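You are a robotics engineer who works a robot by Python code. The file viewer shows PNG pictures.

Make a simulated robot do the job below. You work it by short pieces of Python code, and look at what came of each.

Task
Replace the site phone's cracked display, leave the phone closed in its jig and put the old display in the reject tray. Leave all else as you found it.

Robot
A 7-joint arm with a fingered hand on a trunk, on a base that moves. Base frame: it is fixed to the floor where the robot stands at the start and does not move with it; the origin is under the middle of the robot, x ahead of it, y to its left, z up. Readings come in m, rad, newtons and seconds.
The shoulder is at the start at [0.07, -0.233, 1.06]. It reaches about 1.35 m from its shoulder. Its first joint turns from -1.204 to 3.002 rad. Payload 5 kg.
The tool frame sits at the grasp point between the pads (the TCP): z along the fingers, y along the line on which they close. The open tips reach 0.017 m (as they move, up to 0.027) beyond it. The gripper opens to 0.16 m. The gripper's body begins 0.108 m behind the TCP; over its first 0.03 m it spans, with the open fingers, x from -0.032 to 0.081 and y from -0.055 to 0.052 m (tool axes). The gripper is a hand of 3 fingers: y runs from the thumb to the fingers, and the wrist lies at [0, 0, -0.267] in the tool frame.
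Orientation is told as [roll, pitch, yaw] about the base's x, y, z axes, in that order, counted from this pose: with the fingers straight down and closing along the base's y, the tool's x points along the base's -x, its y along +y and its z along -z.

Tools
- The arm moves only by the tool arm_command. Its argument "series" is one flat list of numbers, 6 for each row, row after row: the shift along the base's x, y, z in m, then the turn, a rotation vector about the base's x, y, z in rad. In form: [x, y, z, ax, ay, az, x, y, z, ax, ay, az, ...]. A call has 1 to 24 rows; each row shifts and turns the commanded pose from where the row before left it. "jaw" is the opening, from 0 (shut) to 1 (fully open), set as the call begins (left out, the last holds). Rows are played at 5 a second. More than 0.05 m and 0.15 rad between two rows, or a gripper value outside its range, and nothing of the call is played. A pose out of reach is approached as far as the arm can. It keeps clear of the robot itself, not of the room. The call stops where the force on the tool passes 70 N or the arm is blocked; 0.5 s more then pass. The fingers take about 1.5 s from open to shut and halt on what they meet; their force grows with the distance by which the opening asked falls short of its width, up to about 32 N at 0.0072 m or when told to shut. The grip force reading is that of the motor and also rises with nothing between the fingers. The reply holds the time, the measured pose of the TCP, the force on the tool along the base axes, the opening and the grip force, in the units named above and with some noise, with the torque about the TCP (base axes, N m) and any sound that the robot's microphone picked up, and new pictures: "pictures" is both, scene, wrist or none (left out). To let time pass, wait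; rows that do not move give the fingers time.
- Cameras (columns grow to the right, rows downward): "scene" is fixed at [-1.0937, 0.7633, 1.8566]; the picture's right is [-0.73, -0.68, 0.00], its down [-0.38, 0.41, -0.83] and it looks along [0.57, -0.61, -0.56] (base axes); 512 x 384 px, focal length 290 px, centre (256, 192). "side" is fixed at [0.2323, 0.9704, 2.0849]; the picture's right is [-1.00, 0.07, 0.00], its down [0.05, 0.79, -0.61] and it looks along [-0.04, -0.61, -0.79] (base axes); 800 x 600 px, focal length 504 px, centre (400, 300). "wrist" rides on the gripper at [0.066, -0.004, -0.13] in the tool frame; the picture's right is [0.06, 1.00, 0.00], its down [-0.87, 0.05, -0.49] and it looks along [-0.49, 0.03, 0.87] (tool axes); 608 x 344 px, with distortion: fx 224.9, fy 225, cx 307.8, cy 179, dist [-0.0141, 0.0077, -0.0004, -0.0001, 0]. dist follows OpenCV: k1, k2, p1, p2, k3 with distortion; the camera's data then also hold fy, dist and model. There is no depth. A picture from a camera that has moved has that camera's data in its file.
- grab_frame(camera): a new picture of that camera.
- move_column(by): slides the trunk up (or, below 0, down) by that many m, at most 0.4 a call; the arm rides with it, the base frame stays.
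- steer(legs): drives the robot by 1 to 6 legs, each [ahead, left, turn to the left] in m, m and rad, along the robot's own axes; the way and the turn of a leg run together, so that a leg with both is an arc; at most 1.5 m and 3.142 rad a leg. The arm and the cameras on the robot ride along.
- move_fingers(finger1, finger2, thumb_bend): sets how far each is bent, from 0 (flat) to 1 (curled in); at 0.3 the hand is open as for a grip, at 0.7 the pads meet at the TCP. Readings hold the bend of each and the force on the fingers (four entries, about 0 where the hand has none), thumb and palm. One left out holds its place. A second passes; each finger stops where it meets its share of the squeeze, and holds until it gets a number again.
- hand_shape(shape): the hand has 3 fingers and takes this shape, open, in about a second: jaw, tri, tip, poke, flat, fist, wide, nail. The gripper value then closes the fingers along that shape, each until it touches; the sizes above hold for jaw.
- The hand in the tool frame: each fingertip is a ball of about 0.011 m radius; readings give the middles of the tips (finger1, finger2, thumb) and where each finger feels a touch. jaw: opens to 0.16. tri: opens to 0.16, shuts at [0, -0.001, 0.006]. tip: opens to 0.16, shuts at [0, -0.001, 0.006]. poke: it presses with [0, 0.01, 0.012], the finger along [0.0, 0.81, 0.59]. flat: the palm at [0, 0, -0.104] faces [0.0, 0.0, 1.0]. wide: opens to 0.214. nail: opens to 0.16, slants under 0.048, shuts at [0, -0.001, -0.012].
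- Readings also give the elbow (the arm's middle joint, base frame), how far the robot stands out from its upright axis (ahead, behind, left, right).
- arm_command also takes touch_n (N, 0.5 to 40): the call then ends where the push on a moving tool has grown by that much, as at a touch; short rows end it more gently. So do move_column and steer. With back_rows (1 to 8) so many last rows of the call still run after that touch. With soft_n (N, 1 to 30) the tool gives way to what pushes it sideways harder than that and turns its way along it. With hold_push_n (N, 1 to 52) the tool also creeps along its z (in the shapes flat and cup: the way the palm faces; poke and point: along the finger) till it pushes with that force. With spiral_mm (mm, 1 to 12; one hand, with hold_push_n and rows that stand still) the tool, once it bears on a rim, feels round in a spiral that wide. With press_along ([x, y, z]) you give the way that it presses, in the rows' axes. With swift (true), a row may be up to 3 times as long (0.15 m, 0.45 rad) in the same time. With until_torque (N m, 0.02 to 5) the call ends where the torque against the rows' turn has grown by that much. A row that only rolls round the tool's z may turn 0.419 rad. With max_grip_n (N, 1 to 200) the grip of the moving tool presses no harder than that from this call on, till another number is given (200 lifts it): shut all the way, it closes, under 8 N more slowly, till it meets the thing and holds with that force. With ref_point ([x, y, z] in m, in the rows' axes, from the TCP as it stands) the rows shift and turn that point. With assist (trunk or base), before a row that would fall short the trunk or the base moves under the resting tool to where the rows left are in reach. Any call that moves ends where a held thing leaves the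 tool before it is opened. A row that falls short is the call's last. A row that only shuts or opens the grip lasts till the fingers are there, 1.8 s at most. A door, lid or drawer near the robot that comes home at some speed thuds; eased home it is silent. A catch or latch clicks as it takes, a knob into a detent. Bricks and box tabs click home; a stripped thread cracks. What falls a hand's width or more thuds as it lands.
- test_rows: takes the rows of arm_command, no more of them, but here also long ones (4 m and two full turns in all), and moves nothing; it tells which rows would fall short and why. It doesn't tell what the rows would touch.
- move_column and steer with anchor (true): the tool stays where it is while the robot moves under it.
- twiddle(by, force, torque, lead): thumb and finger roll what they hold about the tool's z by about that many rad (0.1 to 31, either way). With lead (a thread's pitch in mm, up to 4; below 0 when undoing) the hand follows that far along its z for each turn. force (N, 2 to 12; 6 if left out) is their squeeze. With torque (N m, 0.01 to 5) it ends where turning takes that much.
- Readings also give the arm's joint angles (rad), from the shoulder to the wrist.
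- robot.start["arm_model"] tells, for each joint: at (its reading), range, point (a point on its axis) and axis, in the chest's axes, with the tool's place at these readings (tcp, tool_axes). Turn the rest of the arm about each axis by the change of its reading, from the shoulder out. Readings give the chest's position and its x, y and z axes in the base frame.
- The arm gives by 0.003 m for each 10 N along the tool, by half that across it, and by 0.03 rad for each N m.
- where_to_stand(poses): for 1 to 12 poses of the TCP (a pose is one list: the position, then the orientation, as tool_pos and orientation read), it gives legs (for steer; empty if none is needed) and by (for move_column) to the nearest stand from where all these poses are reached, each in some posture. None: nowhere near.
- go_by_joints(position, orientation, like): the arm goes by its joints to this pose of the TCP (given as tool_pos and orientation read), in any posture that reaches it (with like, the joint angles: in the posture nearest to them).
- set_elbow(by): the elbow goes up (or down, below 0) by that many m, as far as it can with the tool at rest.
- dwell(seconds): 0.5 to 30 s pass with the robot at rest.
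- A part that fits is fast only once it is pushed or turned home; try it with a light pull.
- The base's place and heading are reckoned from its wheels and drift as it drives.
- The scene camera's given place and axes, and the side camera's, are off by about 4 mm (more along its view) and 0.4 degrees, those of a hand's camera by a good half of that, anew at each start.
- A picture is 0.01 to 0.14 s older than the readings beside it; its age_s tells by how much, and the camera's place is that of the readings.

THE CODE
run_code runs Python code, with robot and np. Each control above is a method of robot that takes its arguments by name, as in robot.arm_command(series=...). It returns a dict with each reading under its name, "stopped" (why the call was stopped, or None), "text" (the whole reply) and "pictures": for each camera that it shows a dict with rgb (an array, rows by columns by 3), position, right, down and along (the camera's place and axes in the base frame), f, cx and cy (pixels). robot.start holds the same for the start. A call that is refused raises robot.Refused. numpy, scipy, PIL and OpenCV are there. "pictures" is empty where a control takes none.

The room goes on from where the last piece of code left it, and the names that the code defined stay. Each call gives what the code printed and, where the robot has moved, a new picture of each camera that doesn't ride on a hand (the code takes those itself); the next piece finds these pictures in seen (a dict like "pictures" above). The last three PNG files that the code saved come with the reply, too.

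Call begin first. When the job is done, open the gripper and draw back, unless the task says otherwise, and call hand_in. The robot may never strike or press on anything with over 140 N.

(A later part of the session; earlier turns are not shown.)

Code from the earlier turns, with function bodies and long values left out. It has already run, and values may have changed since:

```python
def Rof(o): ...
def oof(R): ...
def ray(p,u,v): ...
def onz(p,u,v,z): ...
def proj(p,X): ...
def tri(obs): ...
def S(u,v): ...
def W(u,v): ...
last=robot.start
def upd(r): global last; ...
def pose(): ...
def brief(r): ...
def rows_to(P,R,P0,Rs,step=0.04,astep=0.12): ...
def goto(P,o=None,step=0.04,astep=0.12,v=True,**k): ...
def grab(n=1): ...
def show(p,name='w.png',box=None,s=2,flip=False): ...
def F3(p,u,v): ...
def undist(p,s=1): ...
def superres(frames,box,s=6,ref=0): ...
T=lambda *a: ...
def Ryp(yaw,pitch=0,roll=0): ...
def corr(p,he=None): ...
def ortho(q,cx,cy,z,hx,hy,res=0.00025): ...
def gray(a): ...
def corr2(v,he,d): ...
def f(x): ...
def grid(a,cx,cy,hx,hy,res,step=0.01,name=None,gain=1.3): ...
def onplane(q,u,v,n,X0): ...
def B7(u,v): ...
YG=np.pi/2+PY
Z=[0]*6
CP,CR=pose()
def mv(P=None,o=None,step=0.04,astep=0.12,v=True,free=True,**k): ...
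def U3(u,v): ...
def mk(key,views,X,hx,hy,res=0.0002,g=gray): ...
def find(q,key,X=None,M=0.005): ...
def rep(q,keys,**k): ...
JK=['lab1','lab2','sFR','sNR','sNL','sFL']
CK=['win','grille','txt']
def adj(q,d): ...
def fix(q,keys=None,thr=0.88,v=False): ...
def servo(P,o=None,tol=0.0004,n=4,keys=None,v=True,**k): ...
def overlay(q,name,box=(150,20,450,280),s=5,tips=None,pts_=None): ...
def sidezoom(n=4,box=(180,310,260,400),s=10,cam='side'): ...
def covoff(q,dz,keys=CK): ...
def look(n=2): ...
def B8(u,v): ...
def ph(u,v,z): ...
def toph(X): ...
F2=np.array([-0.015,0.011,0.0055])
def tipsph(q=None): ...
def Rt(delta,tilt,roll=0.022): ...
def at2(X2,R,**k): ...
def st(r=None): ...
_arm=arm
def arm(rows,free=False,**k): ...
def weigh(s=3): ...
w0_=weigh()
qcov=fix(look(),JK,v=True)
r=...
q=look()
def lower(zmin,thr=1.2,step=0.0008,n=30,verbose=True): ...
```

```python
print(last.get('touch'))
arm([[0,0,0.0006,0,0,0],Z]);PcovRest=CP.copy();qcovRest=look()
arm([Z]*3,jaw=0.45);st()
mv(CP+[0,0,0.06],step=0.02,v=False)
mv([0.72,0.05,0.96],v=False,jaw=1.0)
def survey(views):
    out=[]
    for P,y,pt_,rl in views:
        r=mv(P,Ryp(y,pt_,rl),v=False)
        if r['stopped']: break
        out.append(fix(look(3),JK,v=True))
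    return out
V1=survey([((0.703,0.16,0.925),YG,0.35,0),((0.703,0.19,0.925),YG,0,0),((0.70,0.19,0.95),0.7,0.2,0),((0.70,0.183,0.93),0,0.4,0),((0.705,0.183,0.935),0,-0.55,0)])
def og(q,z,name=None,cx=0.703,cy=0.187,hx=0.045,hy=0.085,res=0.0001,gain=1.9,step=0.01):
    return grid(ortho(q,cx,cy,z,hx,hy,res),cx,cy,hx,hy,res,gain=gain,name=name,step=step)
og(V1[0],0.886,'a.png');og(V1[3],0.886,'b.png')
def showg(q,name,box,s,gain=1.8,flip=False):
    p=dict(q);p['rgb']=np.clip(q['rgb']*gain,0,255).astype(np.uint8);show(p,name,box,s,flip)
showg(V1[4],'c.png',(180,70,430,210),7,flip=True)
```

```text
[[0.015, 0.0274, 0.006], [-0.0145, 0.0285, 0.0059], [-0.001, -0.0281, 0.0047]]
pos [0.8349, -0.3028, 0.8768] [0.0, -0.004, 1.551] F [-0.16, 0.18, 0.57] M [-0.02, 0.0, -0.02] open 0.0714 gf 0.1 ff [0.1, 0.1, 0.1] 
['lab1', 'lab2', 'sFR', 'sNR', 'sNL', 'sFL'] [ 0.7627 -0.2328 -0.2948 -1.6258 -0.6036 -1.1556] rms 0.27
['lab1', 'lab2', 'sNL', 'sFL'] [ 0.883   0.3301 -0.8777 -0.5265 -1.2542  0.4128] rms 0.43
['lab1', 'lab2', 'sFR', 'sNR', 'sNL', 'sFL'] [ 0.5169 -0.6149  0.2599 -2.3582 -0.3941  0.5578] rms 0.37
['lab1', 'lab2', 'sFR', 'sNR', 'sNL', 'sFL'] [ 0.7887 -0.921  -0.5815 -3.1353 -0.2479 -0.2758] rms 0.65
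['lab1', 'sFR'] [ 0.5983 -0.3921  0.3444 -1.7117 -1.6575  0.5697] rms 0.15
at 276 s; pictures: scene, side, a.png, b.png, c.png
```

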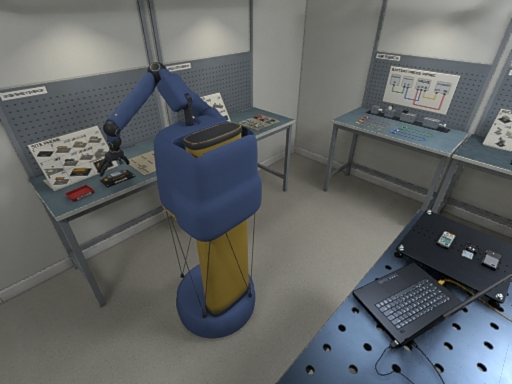

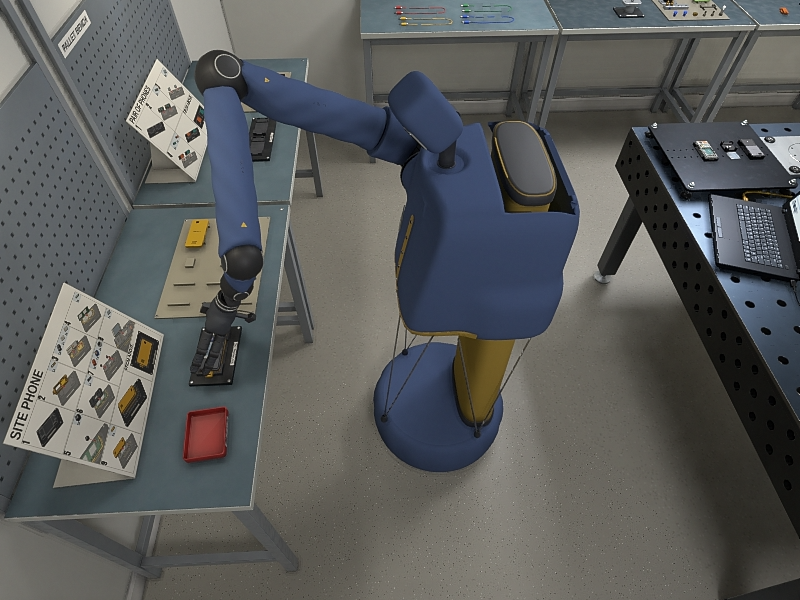

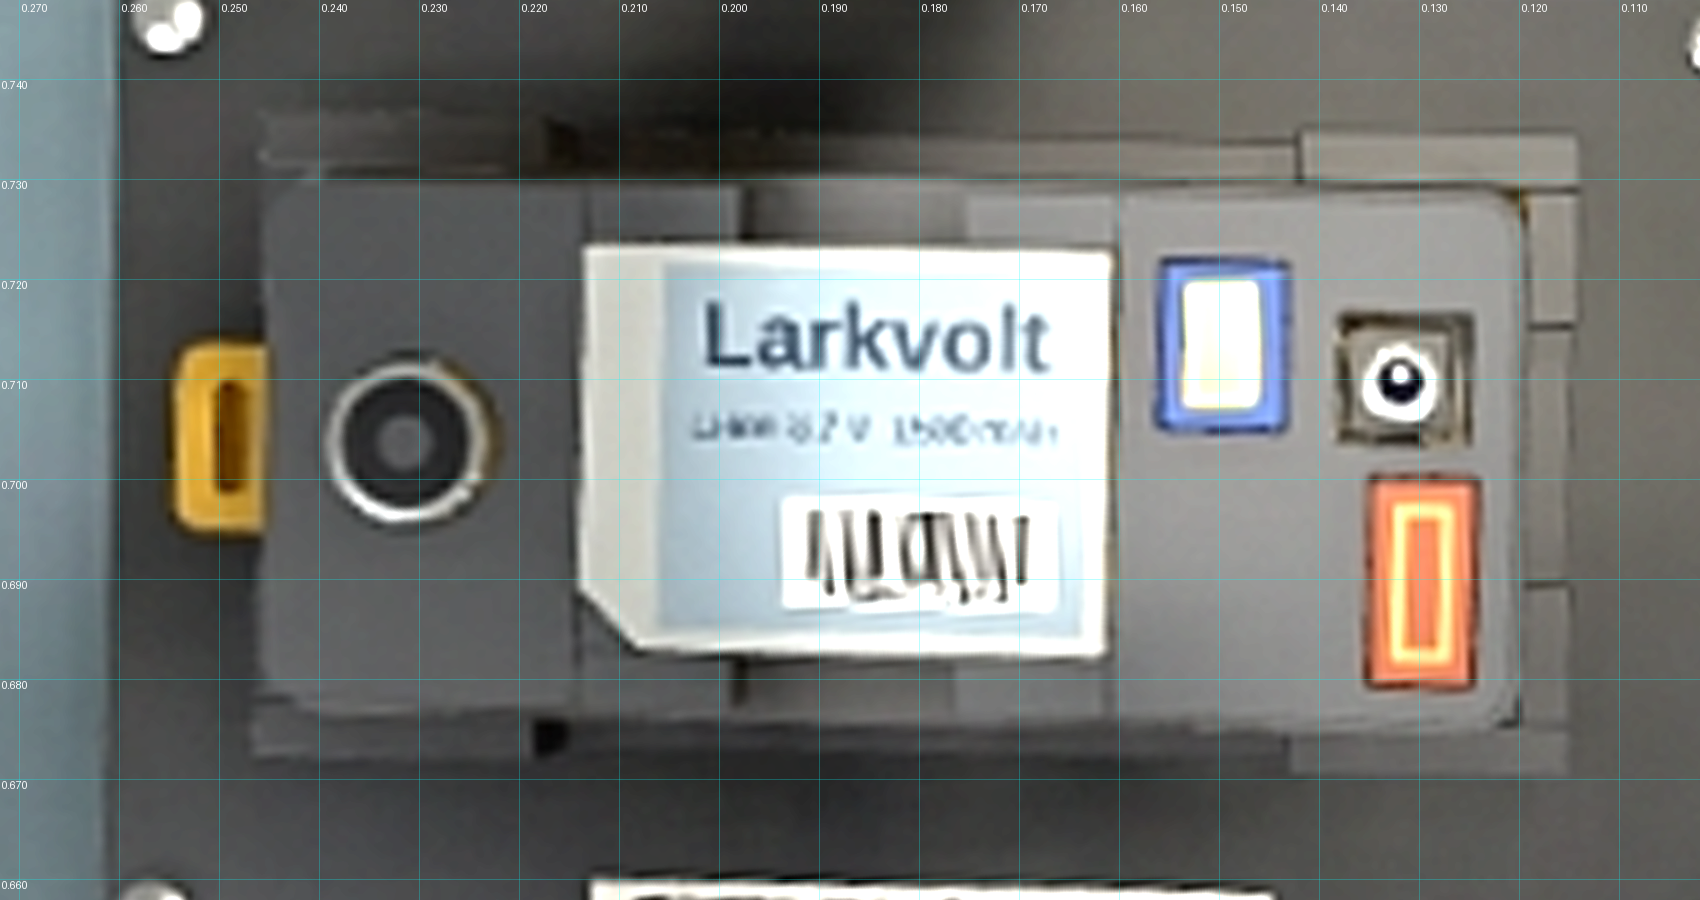

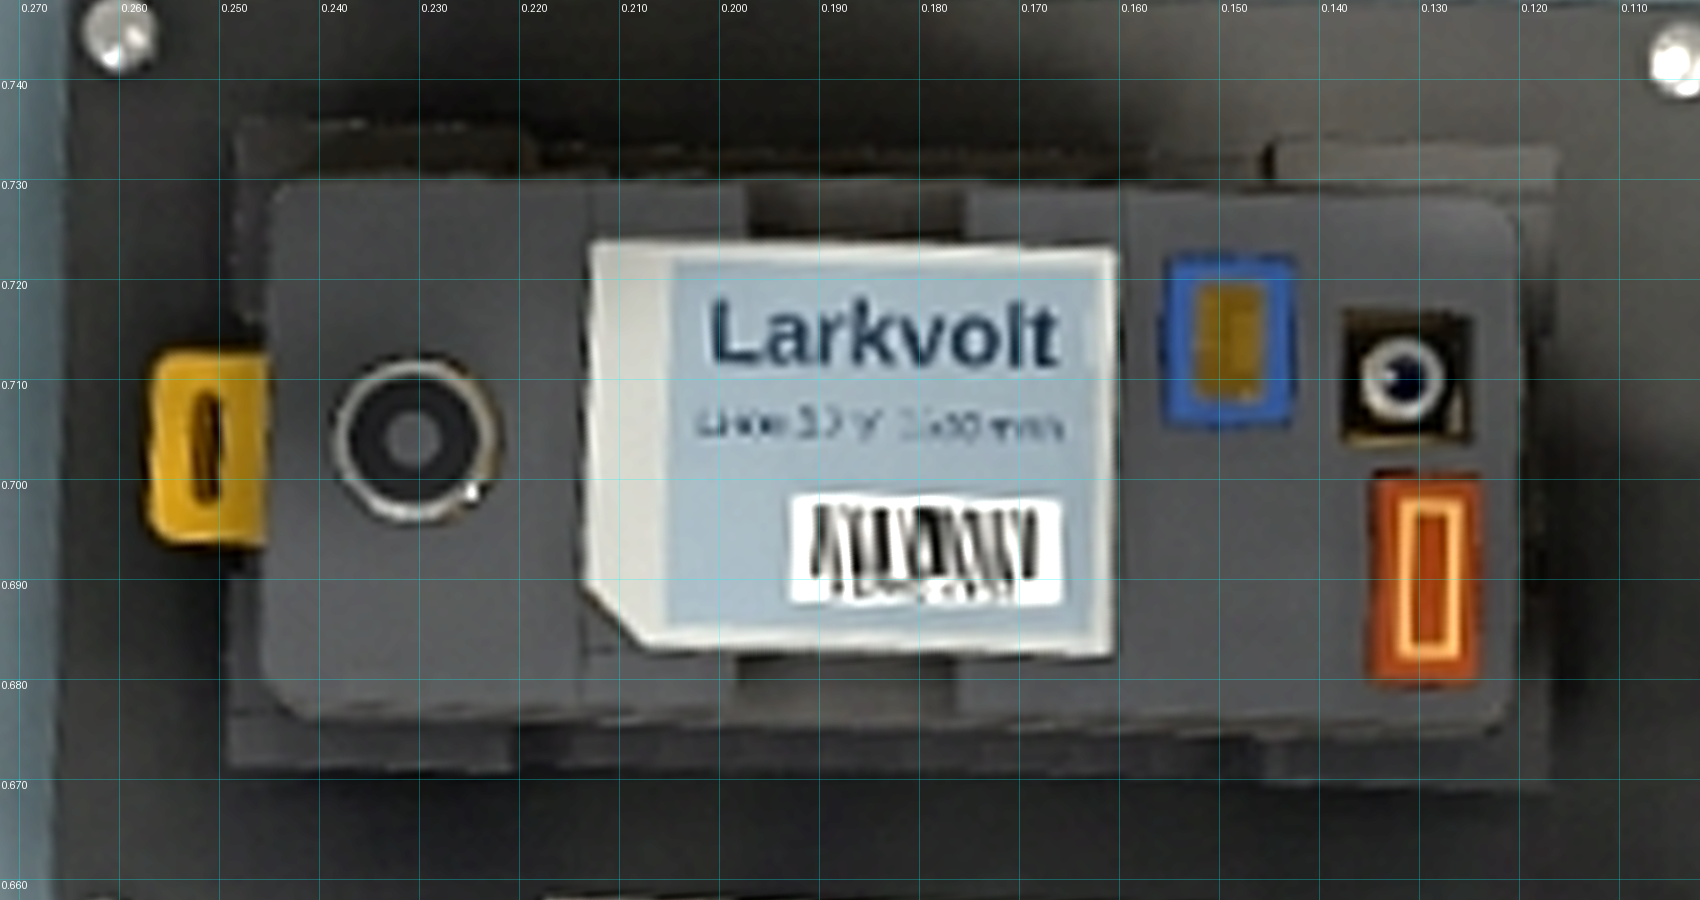

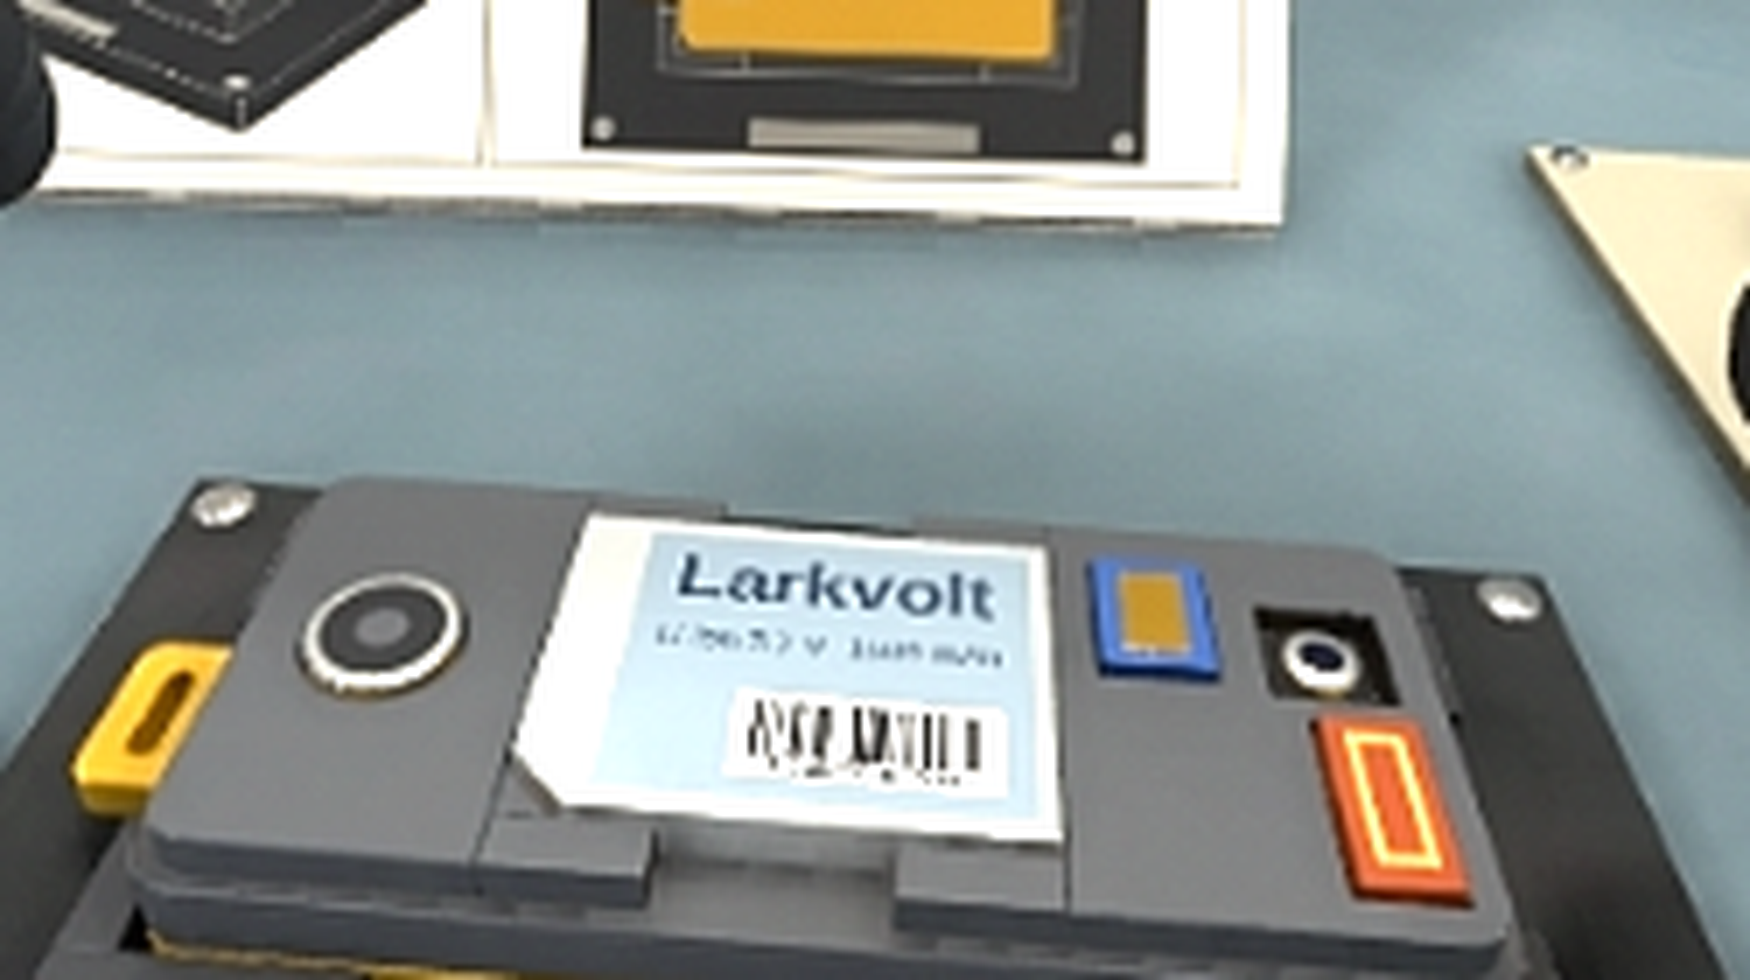

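```python
def height(views,X,hx,hy,zs,g=gray):
    sc=[]
    for z in zs:
        ims=[g(ortho(q,X[0],X[1],z,hx,hy,0.0002)) for q in views]
        ims=[(a-a.mean())/a.std() for a in ims]; sc.append(np.mean(np.mean(ims,0)**2))
    i=int(np.argmax(sc));return round(float(zs[i]),4),round(float(sc[i]),2)
zs=np.arange(0.878,0.893,0.0002)
MF={'bat':((0.714,0.184),0.007,0.02),'bar':((0.693,0.180),0.007,0.016),'spk':((0.704,0.231),0.01,0.01),'sim':((0.7135,0.1495),0.0105,0.008),'vib':((0.69,0.1298),0.012,0.007)}
for k,(X,hx,hy) in MF.items():
    z,s=height(V1,X,hx,hy,zs);print(k,z,s);mk(k,V1[:4],[X[0],X[1],z],hx,hy)
print('lens',height(V1,(0.71,0.1318),0.005,0.005,zs))
def C7(u,v): return (430-u/7-.5,210-v/7-.5)
q=V1[4]
for u,v,x in((1200,887,0.6765),(1200,915,0.6765),(1200,930,0.675),(770,910,0.675),(300,845,0.678),(300,878,0.678),(300,895,0.6765),(300,950,0.6765)): print(u,v,onplane(q,*C7(u,v),[1,0,0],[x,0,0]))
mv([0.70,0.183,0.96],Ryp(0.3,0),v=False)
mv([0.7033,0.1826,0.93],[0,0,YG],jaw=0.45,v=False)
mv([0.7033,0.1826,0.8872],step=0.02,v=False)
w0_=weigh(2);print('tare',w0_)
q=fix(look(),JK,v=True);print(q['tp'],CP)
r=arm([Z]*10,jaw=0.0,max_grip_n=7);st();print(last['fingertips'],last.get('touch'))
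for i in range(3):
    r=arm([[0,0,0.0012,0,0,0],Z,Z,Z]);st()
print('weight',weigh()-w0_)
sidezoom().save('b.png')
q=fix(look(),JK,v=True);overlay(q,'a.png')
```

```text
bat 0.8892 0.81
bar 0.8892 0.76
spk 0.889 0.9
sim 0.8886 0.78
vib 0.8892 0.9
lens (0.8874, 0.77)
1200 887 [0.6765 0.1503 0.8923]
1200 915 [0.6765 0.1498 0.8887]
1200 930 [0.675  0.15   0.8887]
770 910 [0.675  0.1871 0.8874]
300 845 [0.678  0.2295 0.8878]
300 878 [0.678  0.2301 0.8833]
300 895 [0.6765 0.2296 0.883 ]
300 950 [0.6765 0.2307 0.8752]
tare [0.11 0.16 0.04]
['sNL', 'sFL'] [ 0.4791 -0.1686 -0.3607 -1.2646 -0.9738 -1.1366] rms 0.2
[0.7022 0.183  0.8875] [0.7033 0.1826 0.8872]
pos [0.7032, 0.1837, 0.8866] [-0.001, 0.002, 1.553] F [0.94, -0.07, 0.01] M [0.0, -0.05, -0.02] open 0.0528 gf 6.9 ff [2.5, 2.4, 6.3] 
[[0.0154, 0.036, 0.0061], [-0.0147, 0.0356, 0.006], [0.0002, -0.0392, 0.005]] [[0.0146, 0.0277, 0.0064], [-0.015, 0.0267, 0.0053], [0.0, -0.0297, 0.0048]]
pos [0.7033, 0.1835, 0.8884] [-0.001, 0.002, 1.553] F [0.8, 0.0, -0.92] M [0.01, -0.03, 0.02] open 0.0527 gf 7.0 ff [2.7, 2.5, 6.3] 
pos [0.7026, 0.1831, 0.8895] [-0.001, 0.002, 1.553] F [0.24, 0.4, -1.16] M [-0.01, -0.04, 0.03] open 0.0521 gf 7.2 ff [3.0, 2.7, 6.0] 
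pos [0.7021, 0.183, 0.8917] [-0.001, 0.002, 1.553] F [0.41, -0.08, -1.45] M [0.01, 0.0, -0.01] open 0.0521 gf 6.4 ff [2.9, 2.6, 6.2] 
weight [ 0.42 -0.3  -1.21]
['lab2', 'sNL', 'sFL'] [ 0.4972  0.2815 -1.1694 -2.2343  0.3959 -1.4831] rms 0.38
at 292 s; pictures: scene, side, b.png, a.png
```

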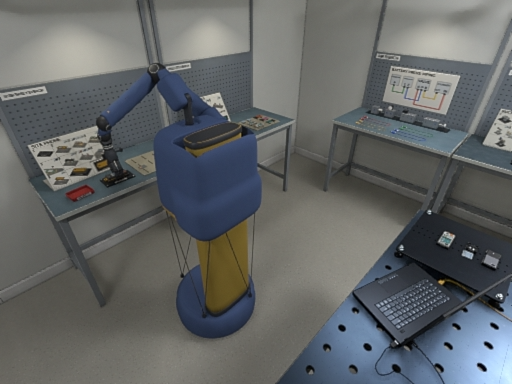

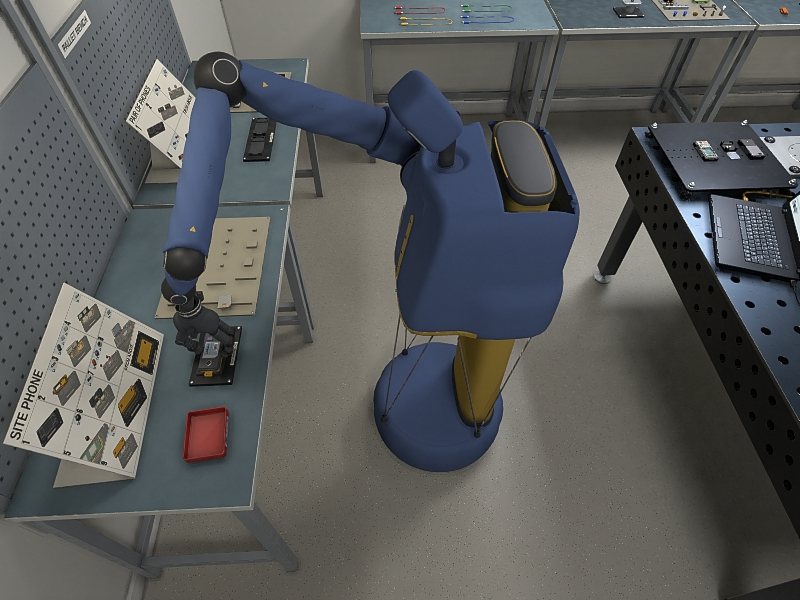

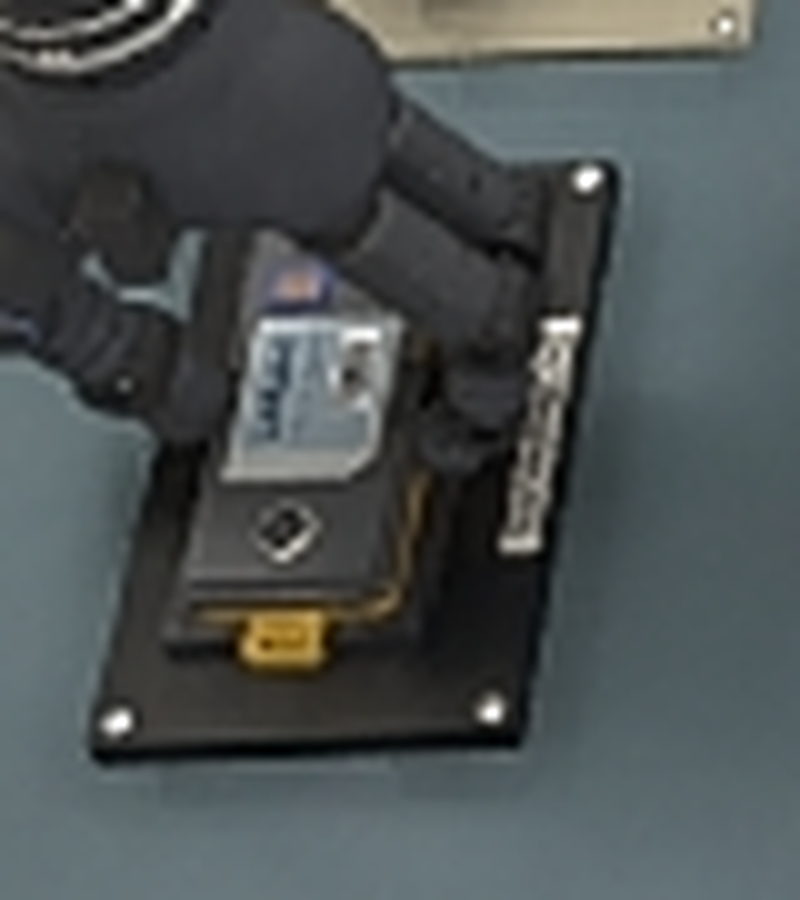

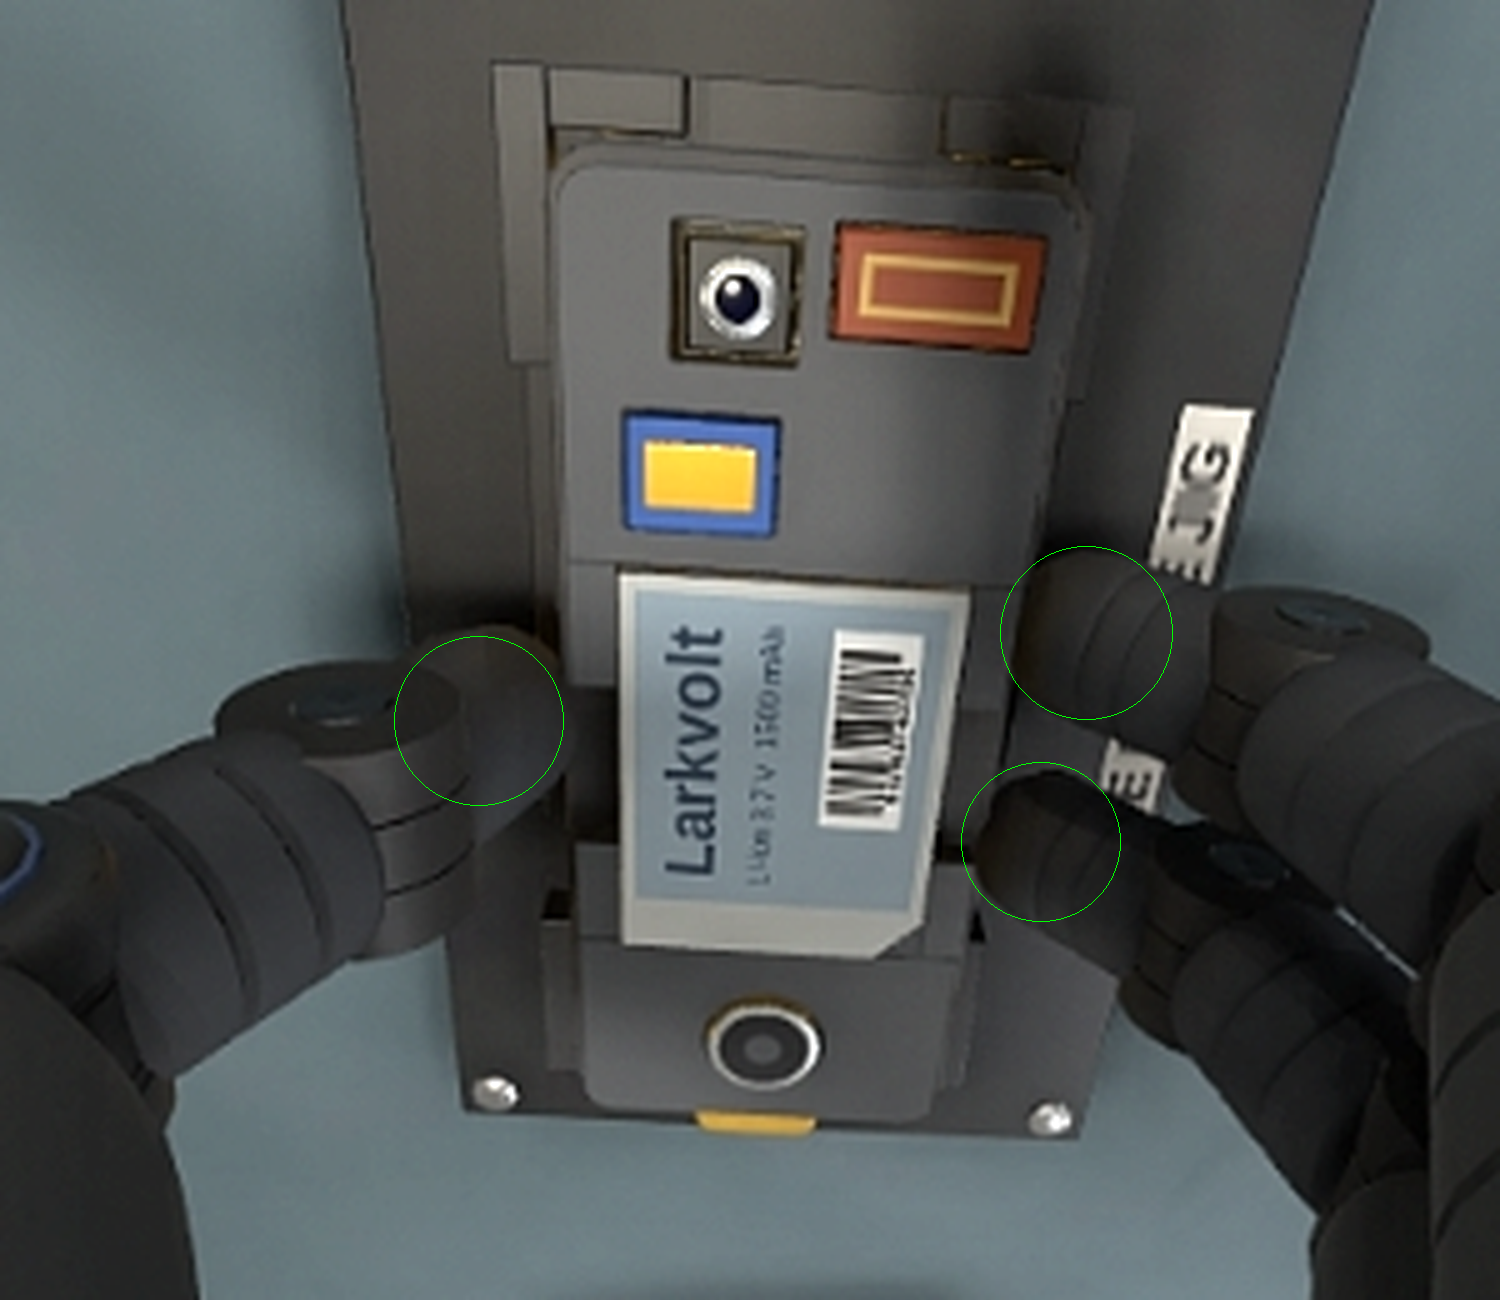

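```python
mv([0.7033,0.1826,0.8872],step=0.0015,free=False,v=False);st()
arm([Z]*3,jaw=0.42)
mv([0.7033,0.1826,0.915],step=0.015,v=False)
MK=list(MF)
q=fix(look(),JK,v=True);rep(q,MK)
R2=Rt(-0.18,0.0,0.02); X2=ph(-0.002,0.0762,0.905)
mv(X2-R2@F2,R2,v=False)
r=upd(robot.move_fingers(finger1=0.53,finger2=0.74,thumb_bend=0.58));print(r['bend'],r['fingertips'])
X2[2]=0.890;at2(X2,R2,step=0.005);st()
for i in range(8):
    X2=X2+[0,0,-0.0007];at2(X2,R2);r=arm([Z,Z]);print(X2[2].round(4),end=' ');st()
    if max(r['finger forces'])>0.8 or r['mean force'][2]>1.5: break
print(r['fingertips'],r.get('touch'))
q=fix(look(),JK+MK,v=True);print(tipsph(),tipsph(q));overlay(q,'a.png',box=(170,60,450,290),s=6)
```

```text
pos [0.703, 0.1826, 0.8874] [0.002, 0.002, 1.554] F [-0.4, 0.1, -0.7] M [0.0, -0.01, -0.01] open 0.0521 gf 7.0 ff [3.1, 3.1, 6.1] 
['lab2', 'sNR', 'sNL', 'sFL'] [ 0.5899  0.0282 -0.816  -0.9101 -0.9173  0.4274] rms 0.28
bat(0.3,0.5|0.94) bar(0.3,0.5|0.80) spk(0.3,0.6|0.94) sim(0.4,0.6|0.98) vib(0.4,0.4|0.91)
[0.53, 0.61, 0.57] [[0.0151, 0.0445, 0.0063], [-0.0143, 0.029, 0.0058], [0.0, -0.0393, 0.0049]]
pos [0.7091, 0.2421, 0.8971] [0.02, 0.006, 1.374] F [0.4, -0.3, 1.1] M [0.01, 0.01, 0.01] open 0.069 gf 0.1 ff [0.1, 0.1, 0.1] 
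0.8893 pos [0.7093, 0.2426, 0.896] [0.02, 0.006, 1.374] F [-0.24, 0.13, -0.1] M [-0.01, 0.0, -0.02] open 0.069 gf 0.1 ff [0.0, 0.0, 0.1] 
0.8886 pos [0.7093, 0.2426, 0.896] [0.02, 0.006, 1.374] F [0.2, 0.53, 0.33] M [-0.03, 0.03, 0.0] open 0.069 gf 0.0 ff [0.1, 0.0, 0.1] 
0.8879 pos [0.71, 0.2421, 0.895] [0.02, 0.006, 1.374] F [0.01, 0.13, -0.29] M [0.0, -0.04, 0.02] open 0.069 gf 0.1 ff [0.0, 0.0, 0.1] 
0.8872 pos [0.7102, 0.2422, 0.893] [0.02, 0.006, 1.374] F [0.05, -0.37, 0.03] M [-0.01, 0.02, -0.01] open 0.069 gf 0.0 ff [0.0, 0.1, 0.0] 
0.8865 pos [0.7102, 0.2422, 0.8929] [0.02, 0.006, 1.374] F [-0.17, 0.18, 0.14] M [-0.03, -0.03, 0.02] open 0.069 gf 0.1 ff [0.1, 0.1, 0.1] 
0.8858 pos [0.7101, 0.2438, 0.8926] [0.02, 0.006, 1.374] F [0.55, -0.31, 0.09] M [0.0, 0.01, -0.01] open 0.069 gf 0.0 ff [0.0, 0.0, 0.0] 
0.8851 pos [0.709, 0.2437, 0.8907] [0.02, 0.006, 1.374] F [0.01, -0.07, -0.17] M [0.0, -0.03, 0.0] open 0.069 gf 0.1 ff [0.0, 0.1, 0.1] 
0.8844 pos [0.709, 0.2437, 0.8907] [0.02, 0.006, 1.374] F [0.37, -0.26, 0.25] M [0.04, 0.01, 0.02] open 0.069 gf 0.0 ff [0.0, 0.0, 0.0] 
[[0.0151, 0.0445, 0.0063], [-0.0156, 0.0027, 0.0015], [0.0, -0.0393, 0.0049]] None
['lab1', 'sNL', 'sFL'] [ 0.9203 -0.2629  0.1148  0.0302 -0.2726 -1.3147] rms 0.86
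[[-0.0404  0.0526  0.8844]
 [ 0.0064  0.0753  0.8882]
 [ 0.0448  0.0524  0.8841]] [[-0.0415  0.0533  0.8848]
 [ 0.0052  0.076   0.8887]
 [ 0.0437  0.0532  0.8846]]
at 307 s; pictures: scene, side, a.png
```

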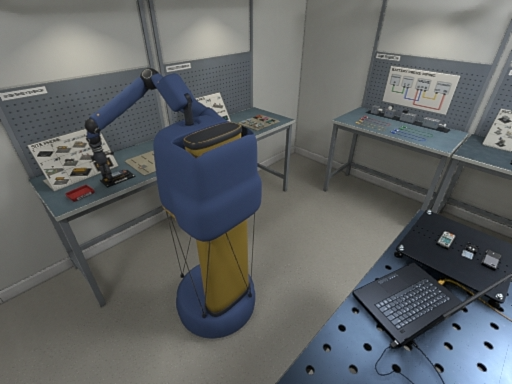

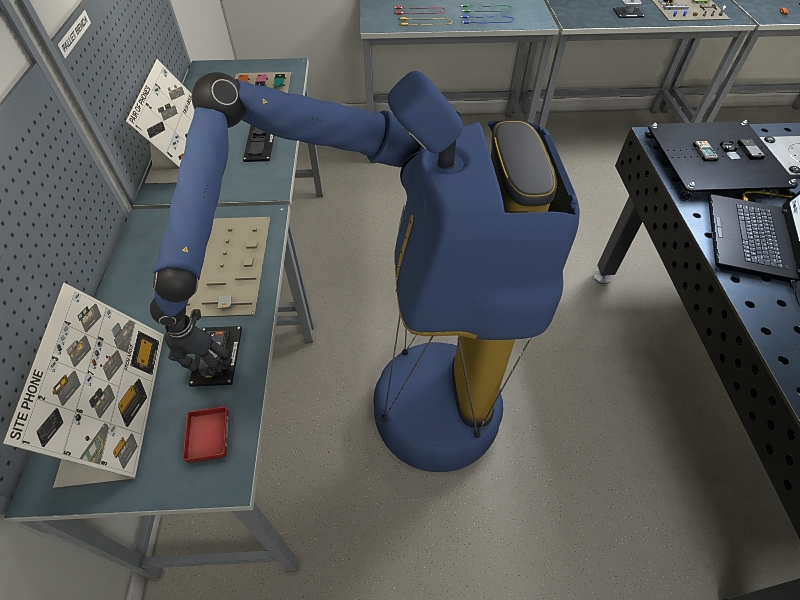

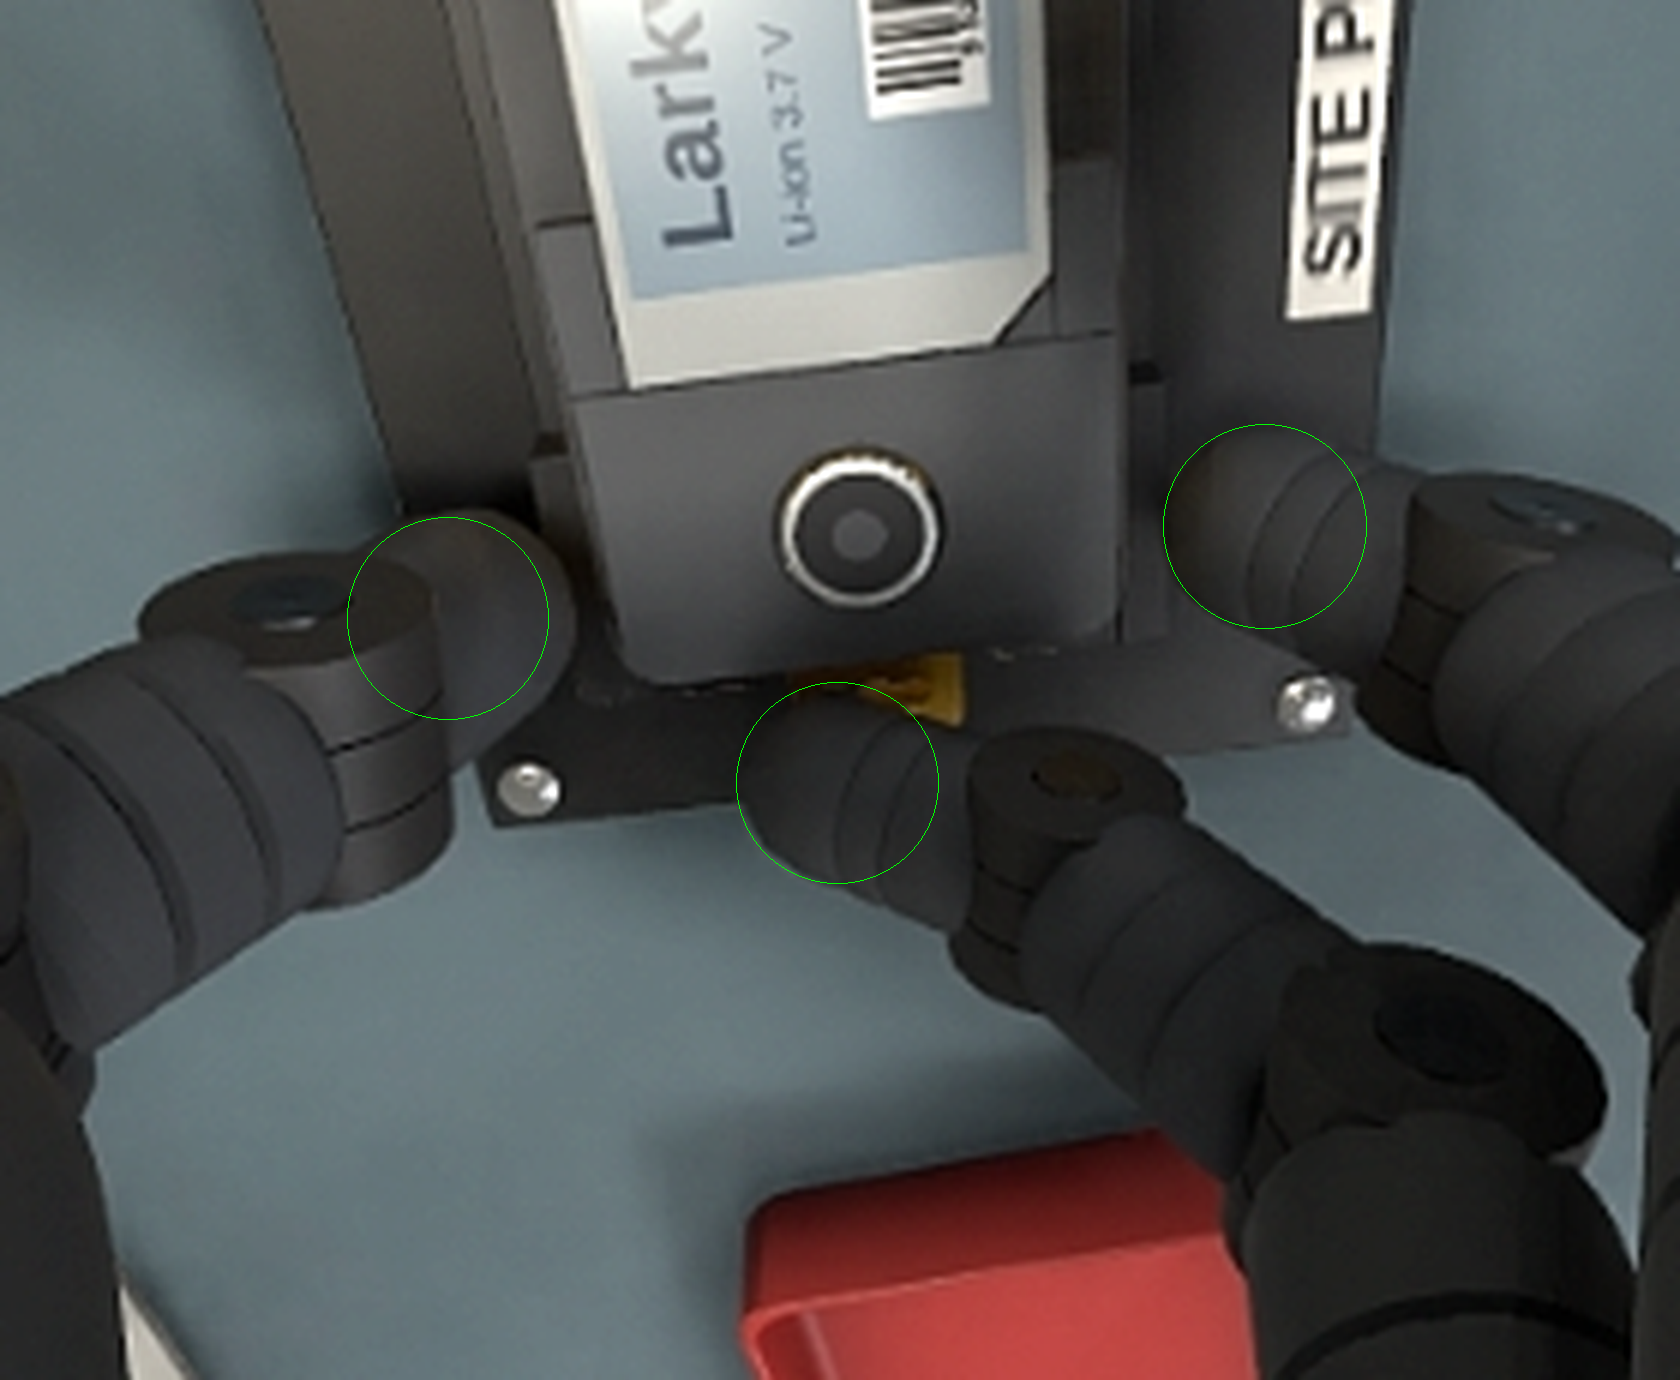

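```python
X2=X2+[0.001,0,0.0004];at2(X2,R2)
r=arm([Z]*10,jaw=0.0,max_grip_n=6);st();print(r['fingertips'],r.get('touch'))
q=fix(look(),JK,v=True);print(tipsph(q))
def touchph(q): return [None if t is None else toph(q['tp']+q['tR']@np.array(t)).round(4) for t in (last.get('touch') or [])]
print(touchph(q));overlay(q,'a.png',box=(170,60,450,290),s=6)
```

```text
pos [0.712, 0.2428, 0.8921] [0.02, 0.006, 1.374] F [0.6, -0.28, 1.71] M [-0.02, 0.04, -0.03] open 0.0329 gf 6.3 ff [3.6, 0.0, 4.5] 
[[0.015, 0.0399, 0.006], [-0.0147, 0.0039, 0.0041], [0.0003, -0.0308, 0.0047]] [[0.0138, 0.0317, 0.0091], None, [0.0028, -0.0217, 0.0087]]
['lab1', 'sFL'] [ 1.8405  0.7601 -0.3246  0.517  -0.8066 -2.0176] rms 0.35
[[-0.0352  0.0524  0.8861]
 [ 0.0056  0.0751  0.8872]
 [ 0.037   0.0541  0.886 ]]
[array([-0.027 ,  0.0521,  0.8829]), None, array([0.0275, 0.0532, 0.8822])]
at 311 s; pictures: scene, side, a.png
```

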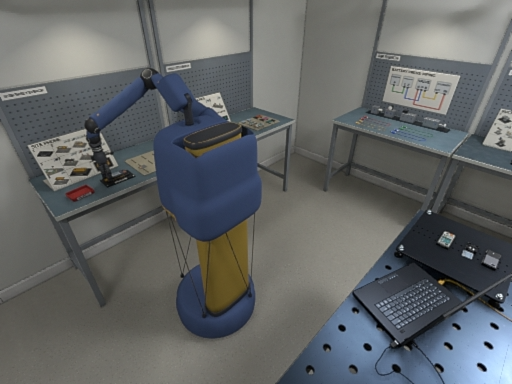

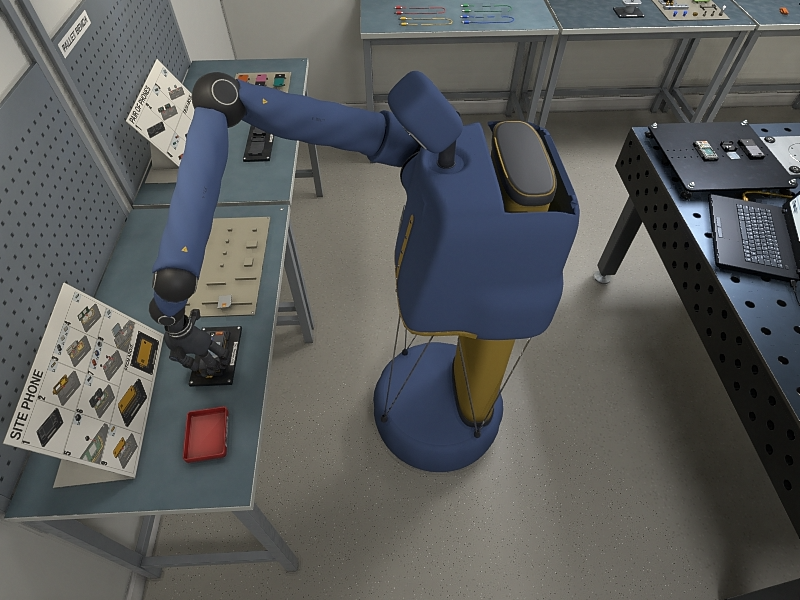

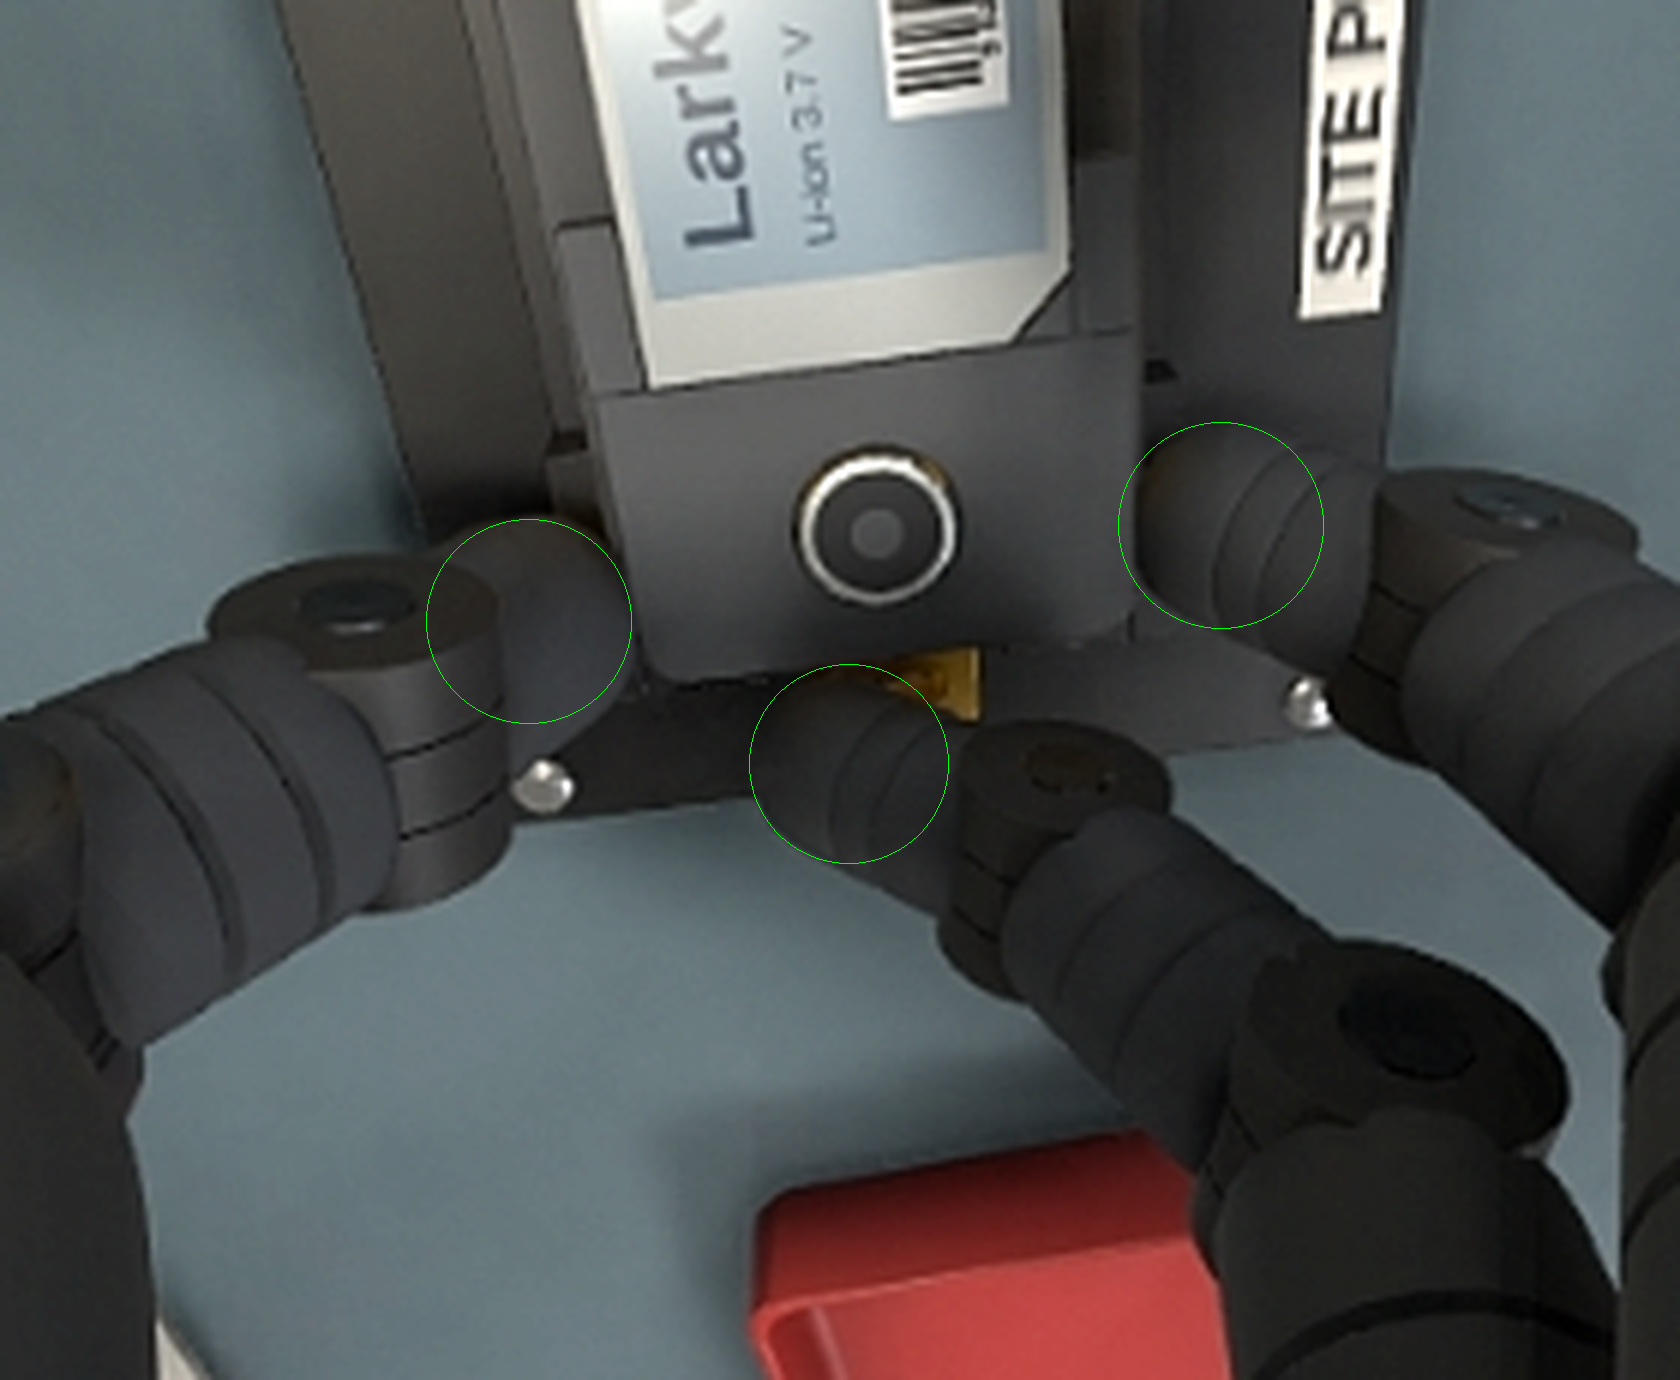

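```python
r=arm([Z]*6,jaw=0.0,max_grip_n=32);st();print(r['bend'],r['fingertips'],r.get('touch'))
q=fix(look(),JK,v=True);print(tipsph(q),touchph(q))
r=upd(robot.move_fingers(finger2=0.70));st();print(r['bend'],r['fingertips'],r.get('touch'))
q=fix(look(),JK,v=True);print(tipsph(q),touchph(q));overlay(q,'a.png',box=(170,0,450,290),s=5);sidezoom().save('b.png')
```

```text
pos [0.7135, 0.2423, 0.8933] [0.018, 0.006, 1.371] F [4.67, -0.75, 3.84] M [-0.05, 0.08, -0.01] open 0.029 gf 28.7 ff [17.0, 0.0, 23.3] 
[0.55, 0.79, 0.61] [[0.015, 0.0399, 0.006], [-0.0144, -0.0129, -0.0017], [0.0004, -0.0271, 0.0038]] [[0.0142, 0.0342, 0.0091], None, [0.0013, -0.0197, 0.0067]]
['lab1'] [ 0.3192 -0.0909 -0.1325  0.0237 -0.6486  0.5012] rms 0.13
[[-0.0335  0.0523  0.8877]
 [ 0.0238  0.0718  0.8943]
 [ 0.035   0.0547  0.8886]] [array([-0.0278,  0.0521,  0.8845]), None, array([0.0275, 0.0551, 0.8859])]
pos [0.7134, 0.2423, 0.8933] [0.018, 0.006, 1.371] F [6.64, -0.79, 4.68] M [-0.03, 0.06, -0.06] open 0.0535 gf 20.5 ff [17.2, 0.0, 23.4] 
[0.55, 0.7, 0.61] [[0.015, 0.0399, 0.006], [-0.0149, 0.0098, 0.0055], [0.0004, -0.0271, 0.0038]] [[0.0144, 0.034, 0.0092], None, [0.0005, -0.0194, 0.0068]]
['lab1'] [ 0.376  -0.0803 -0.1476  0.0495 -0.7393  0.5233] rms 0.14
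[[-0.0335  0.0524  0.8878]
 [ 0.0015  0.0764  0.8876]
 [ 0.035   0.0547  0.8887]] [array([-0.0277,  0.0519,  0.8845]), None, array([0.0274, 0.056 , 0.8859])]
at 313 s; pictures: scene, side, a.png, b.png
```

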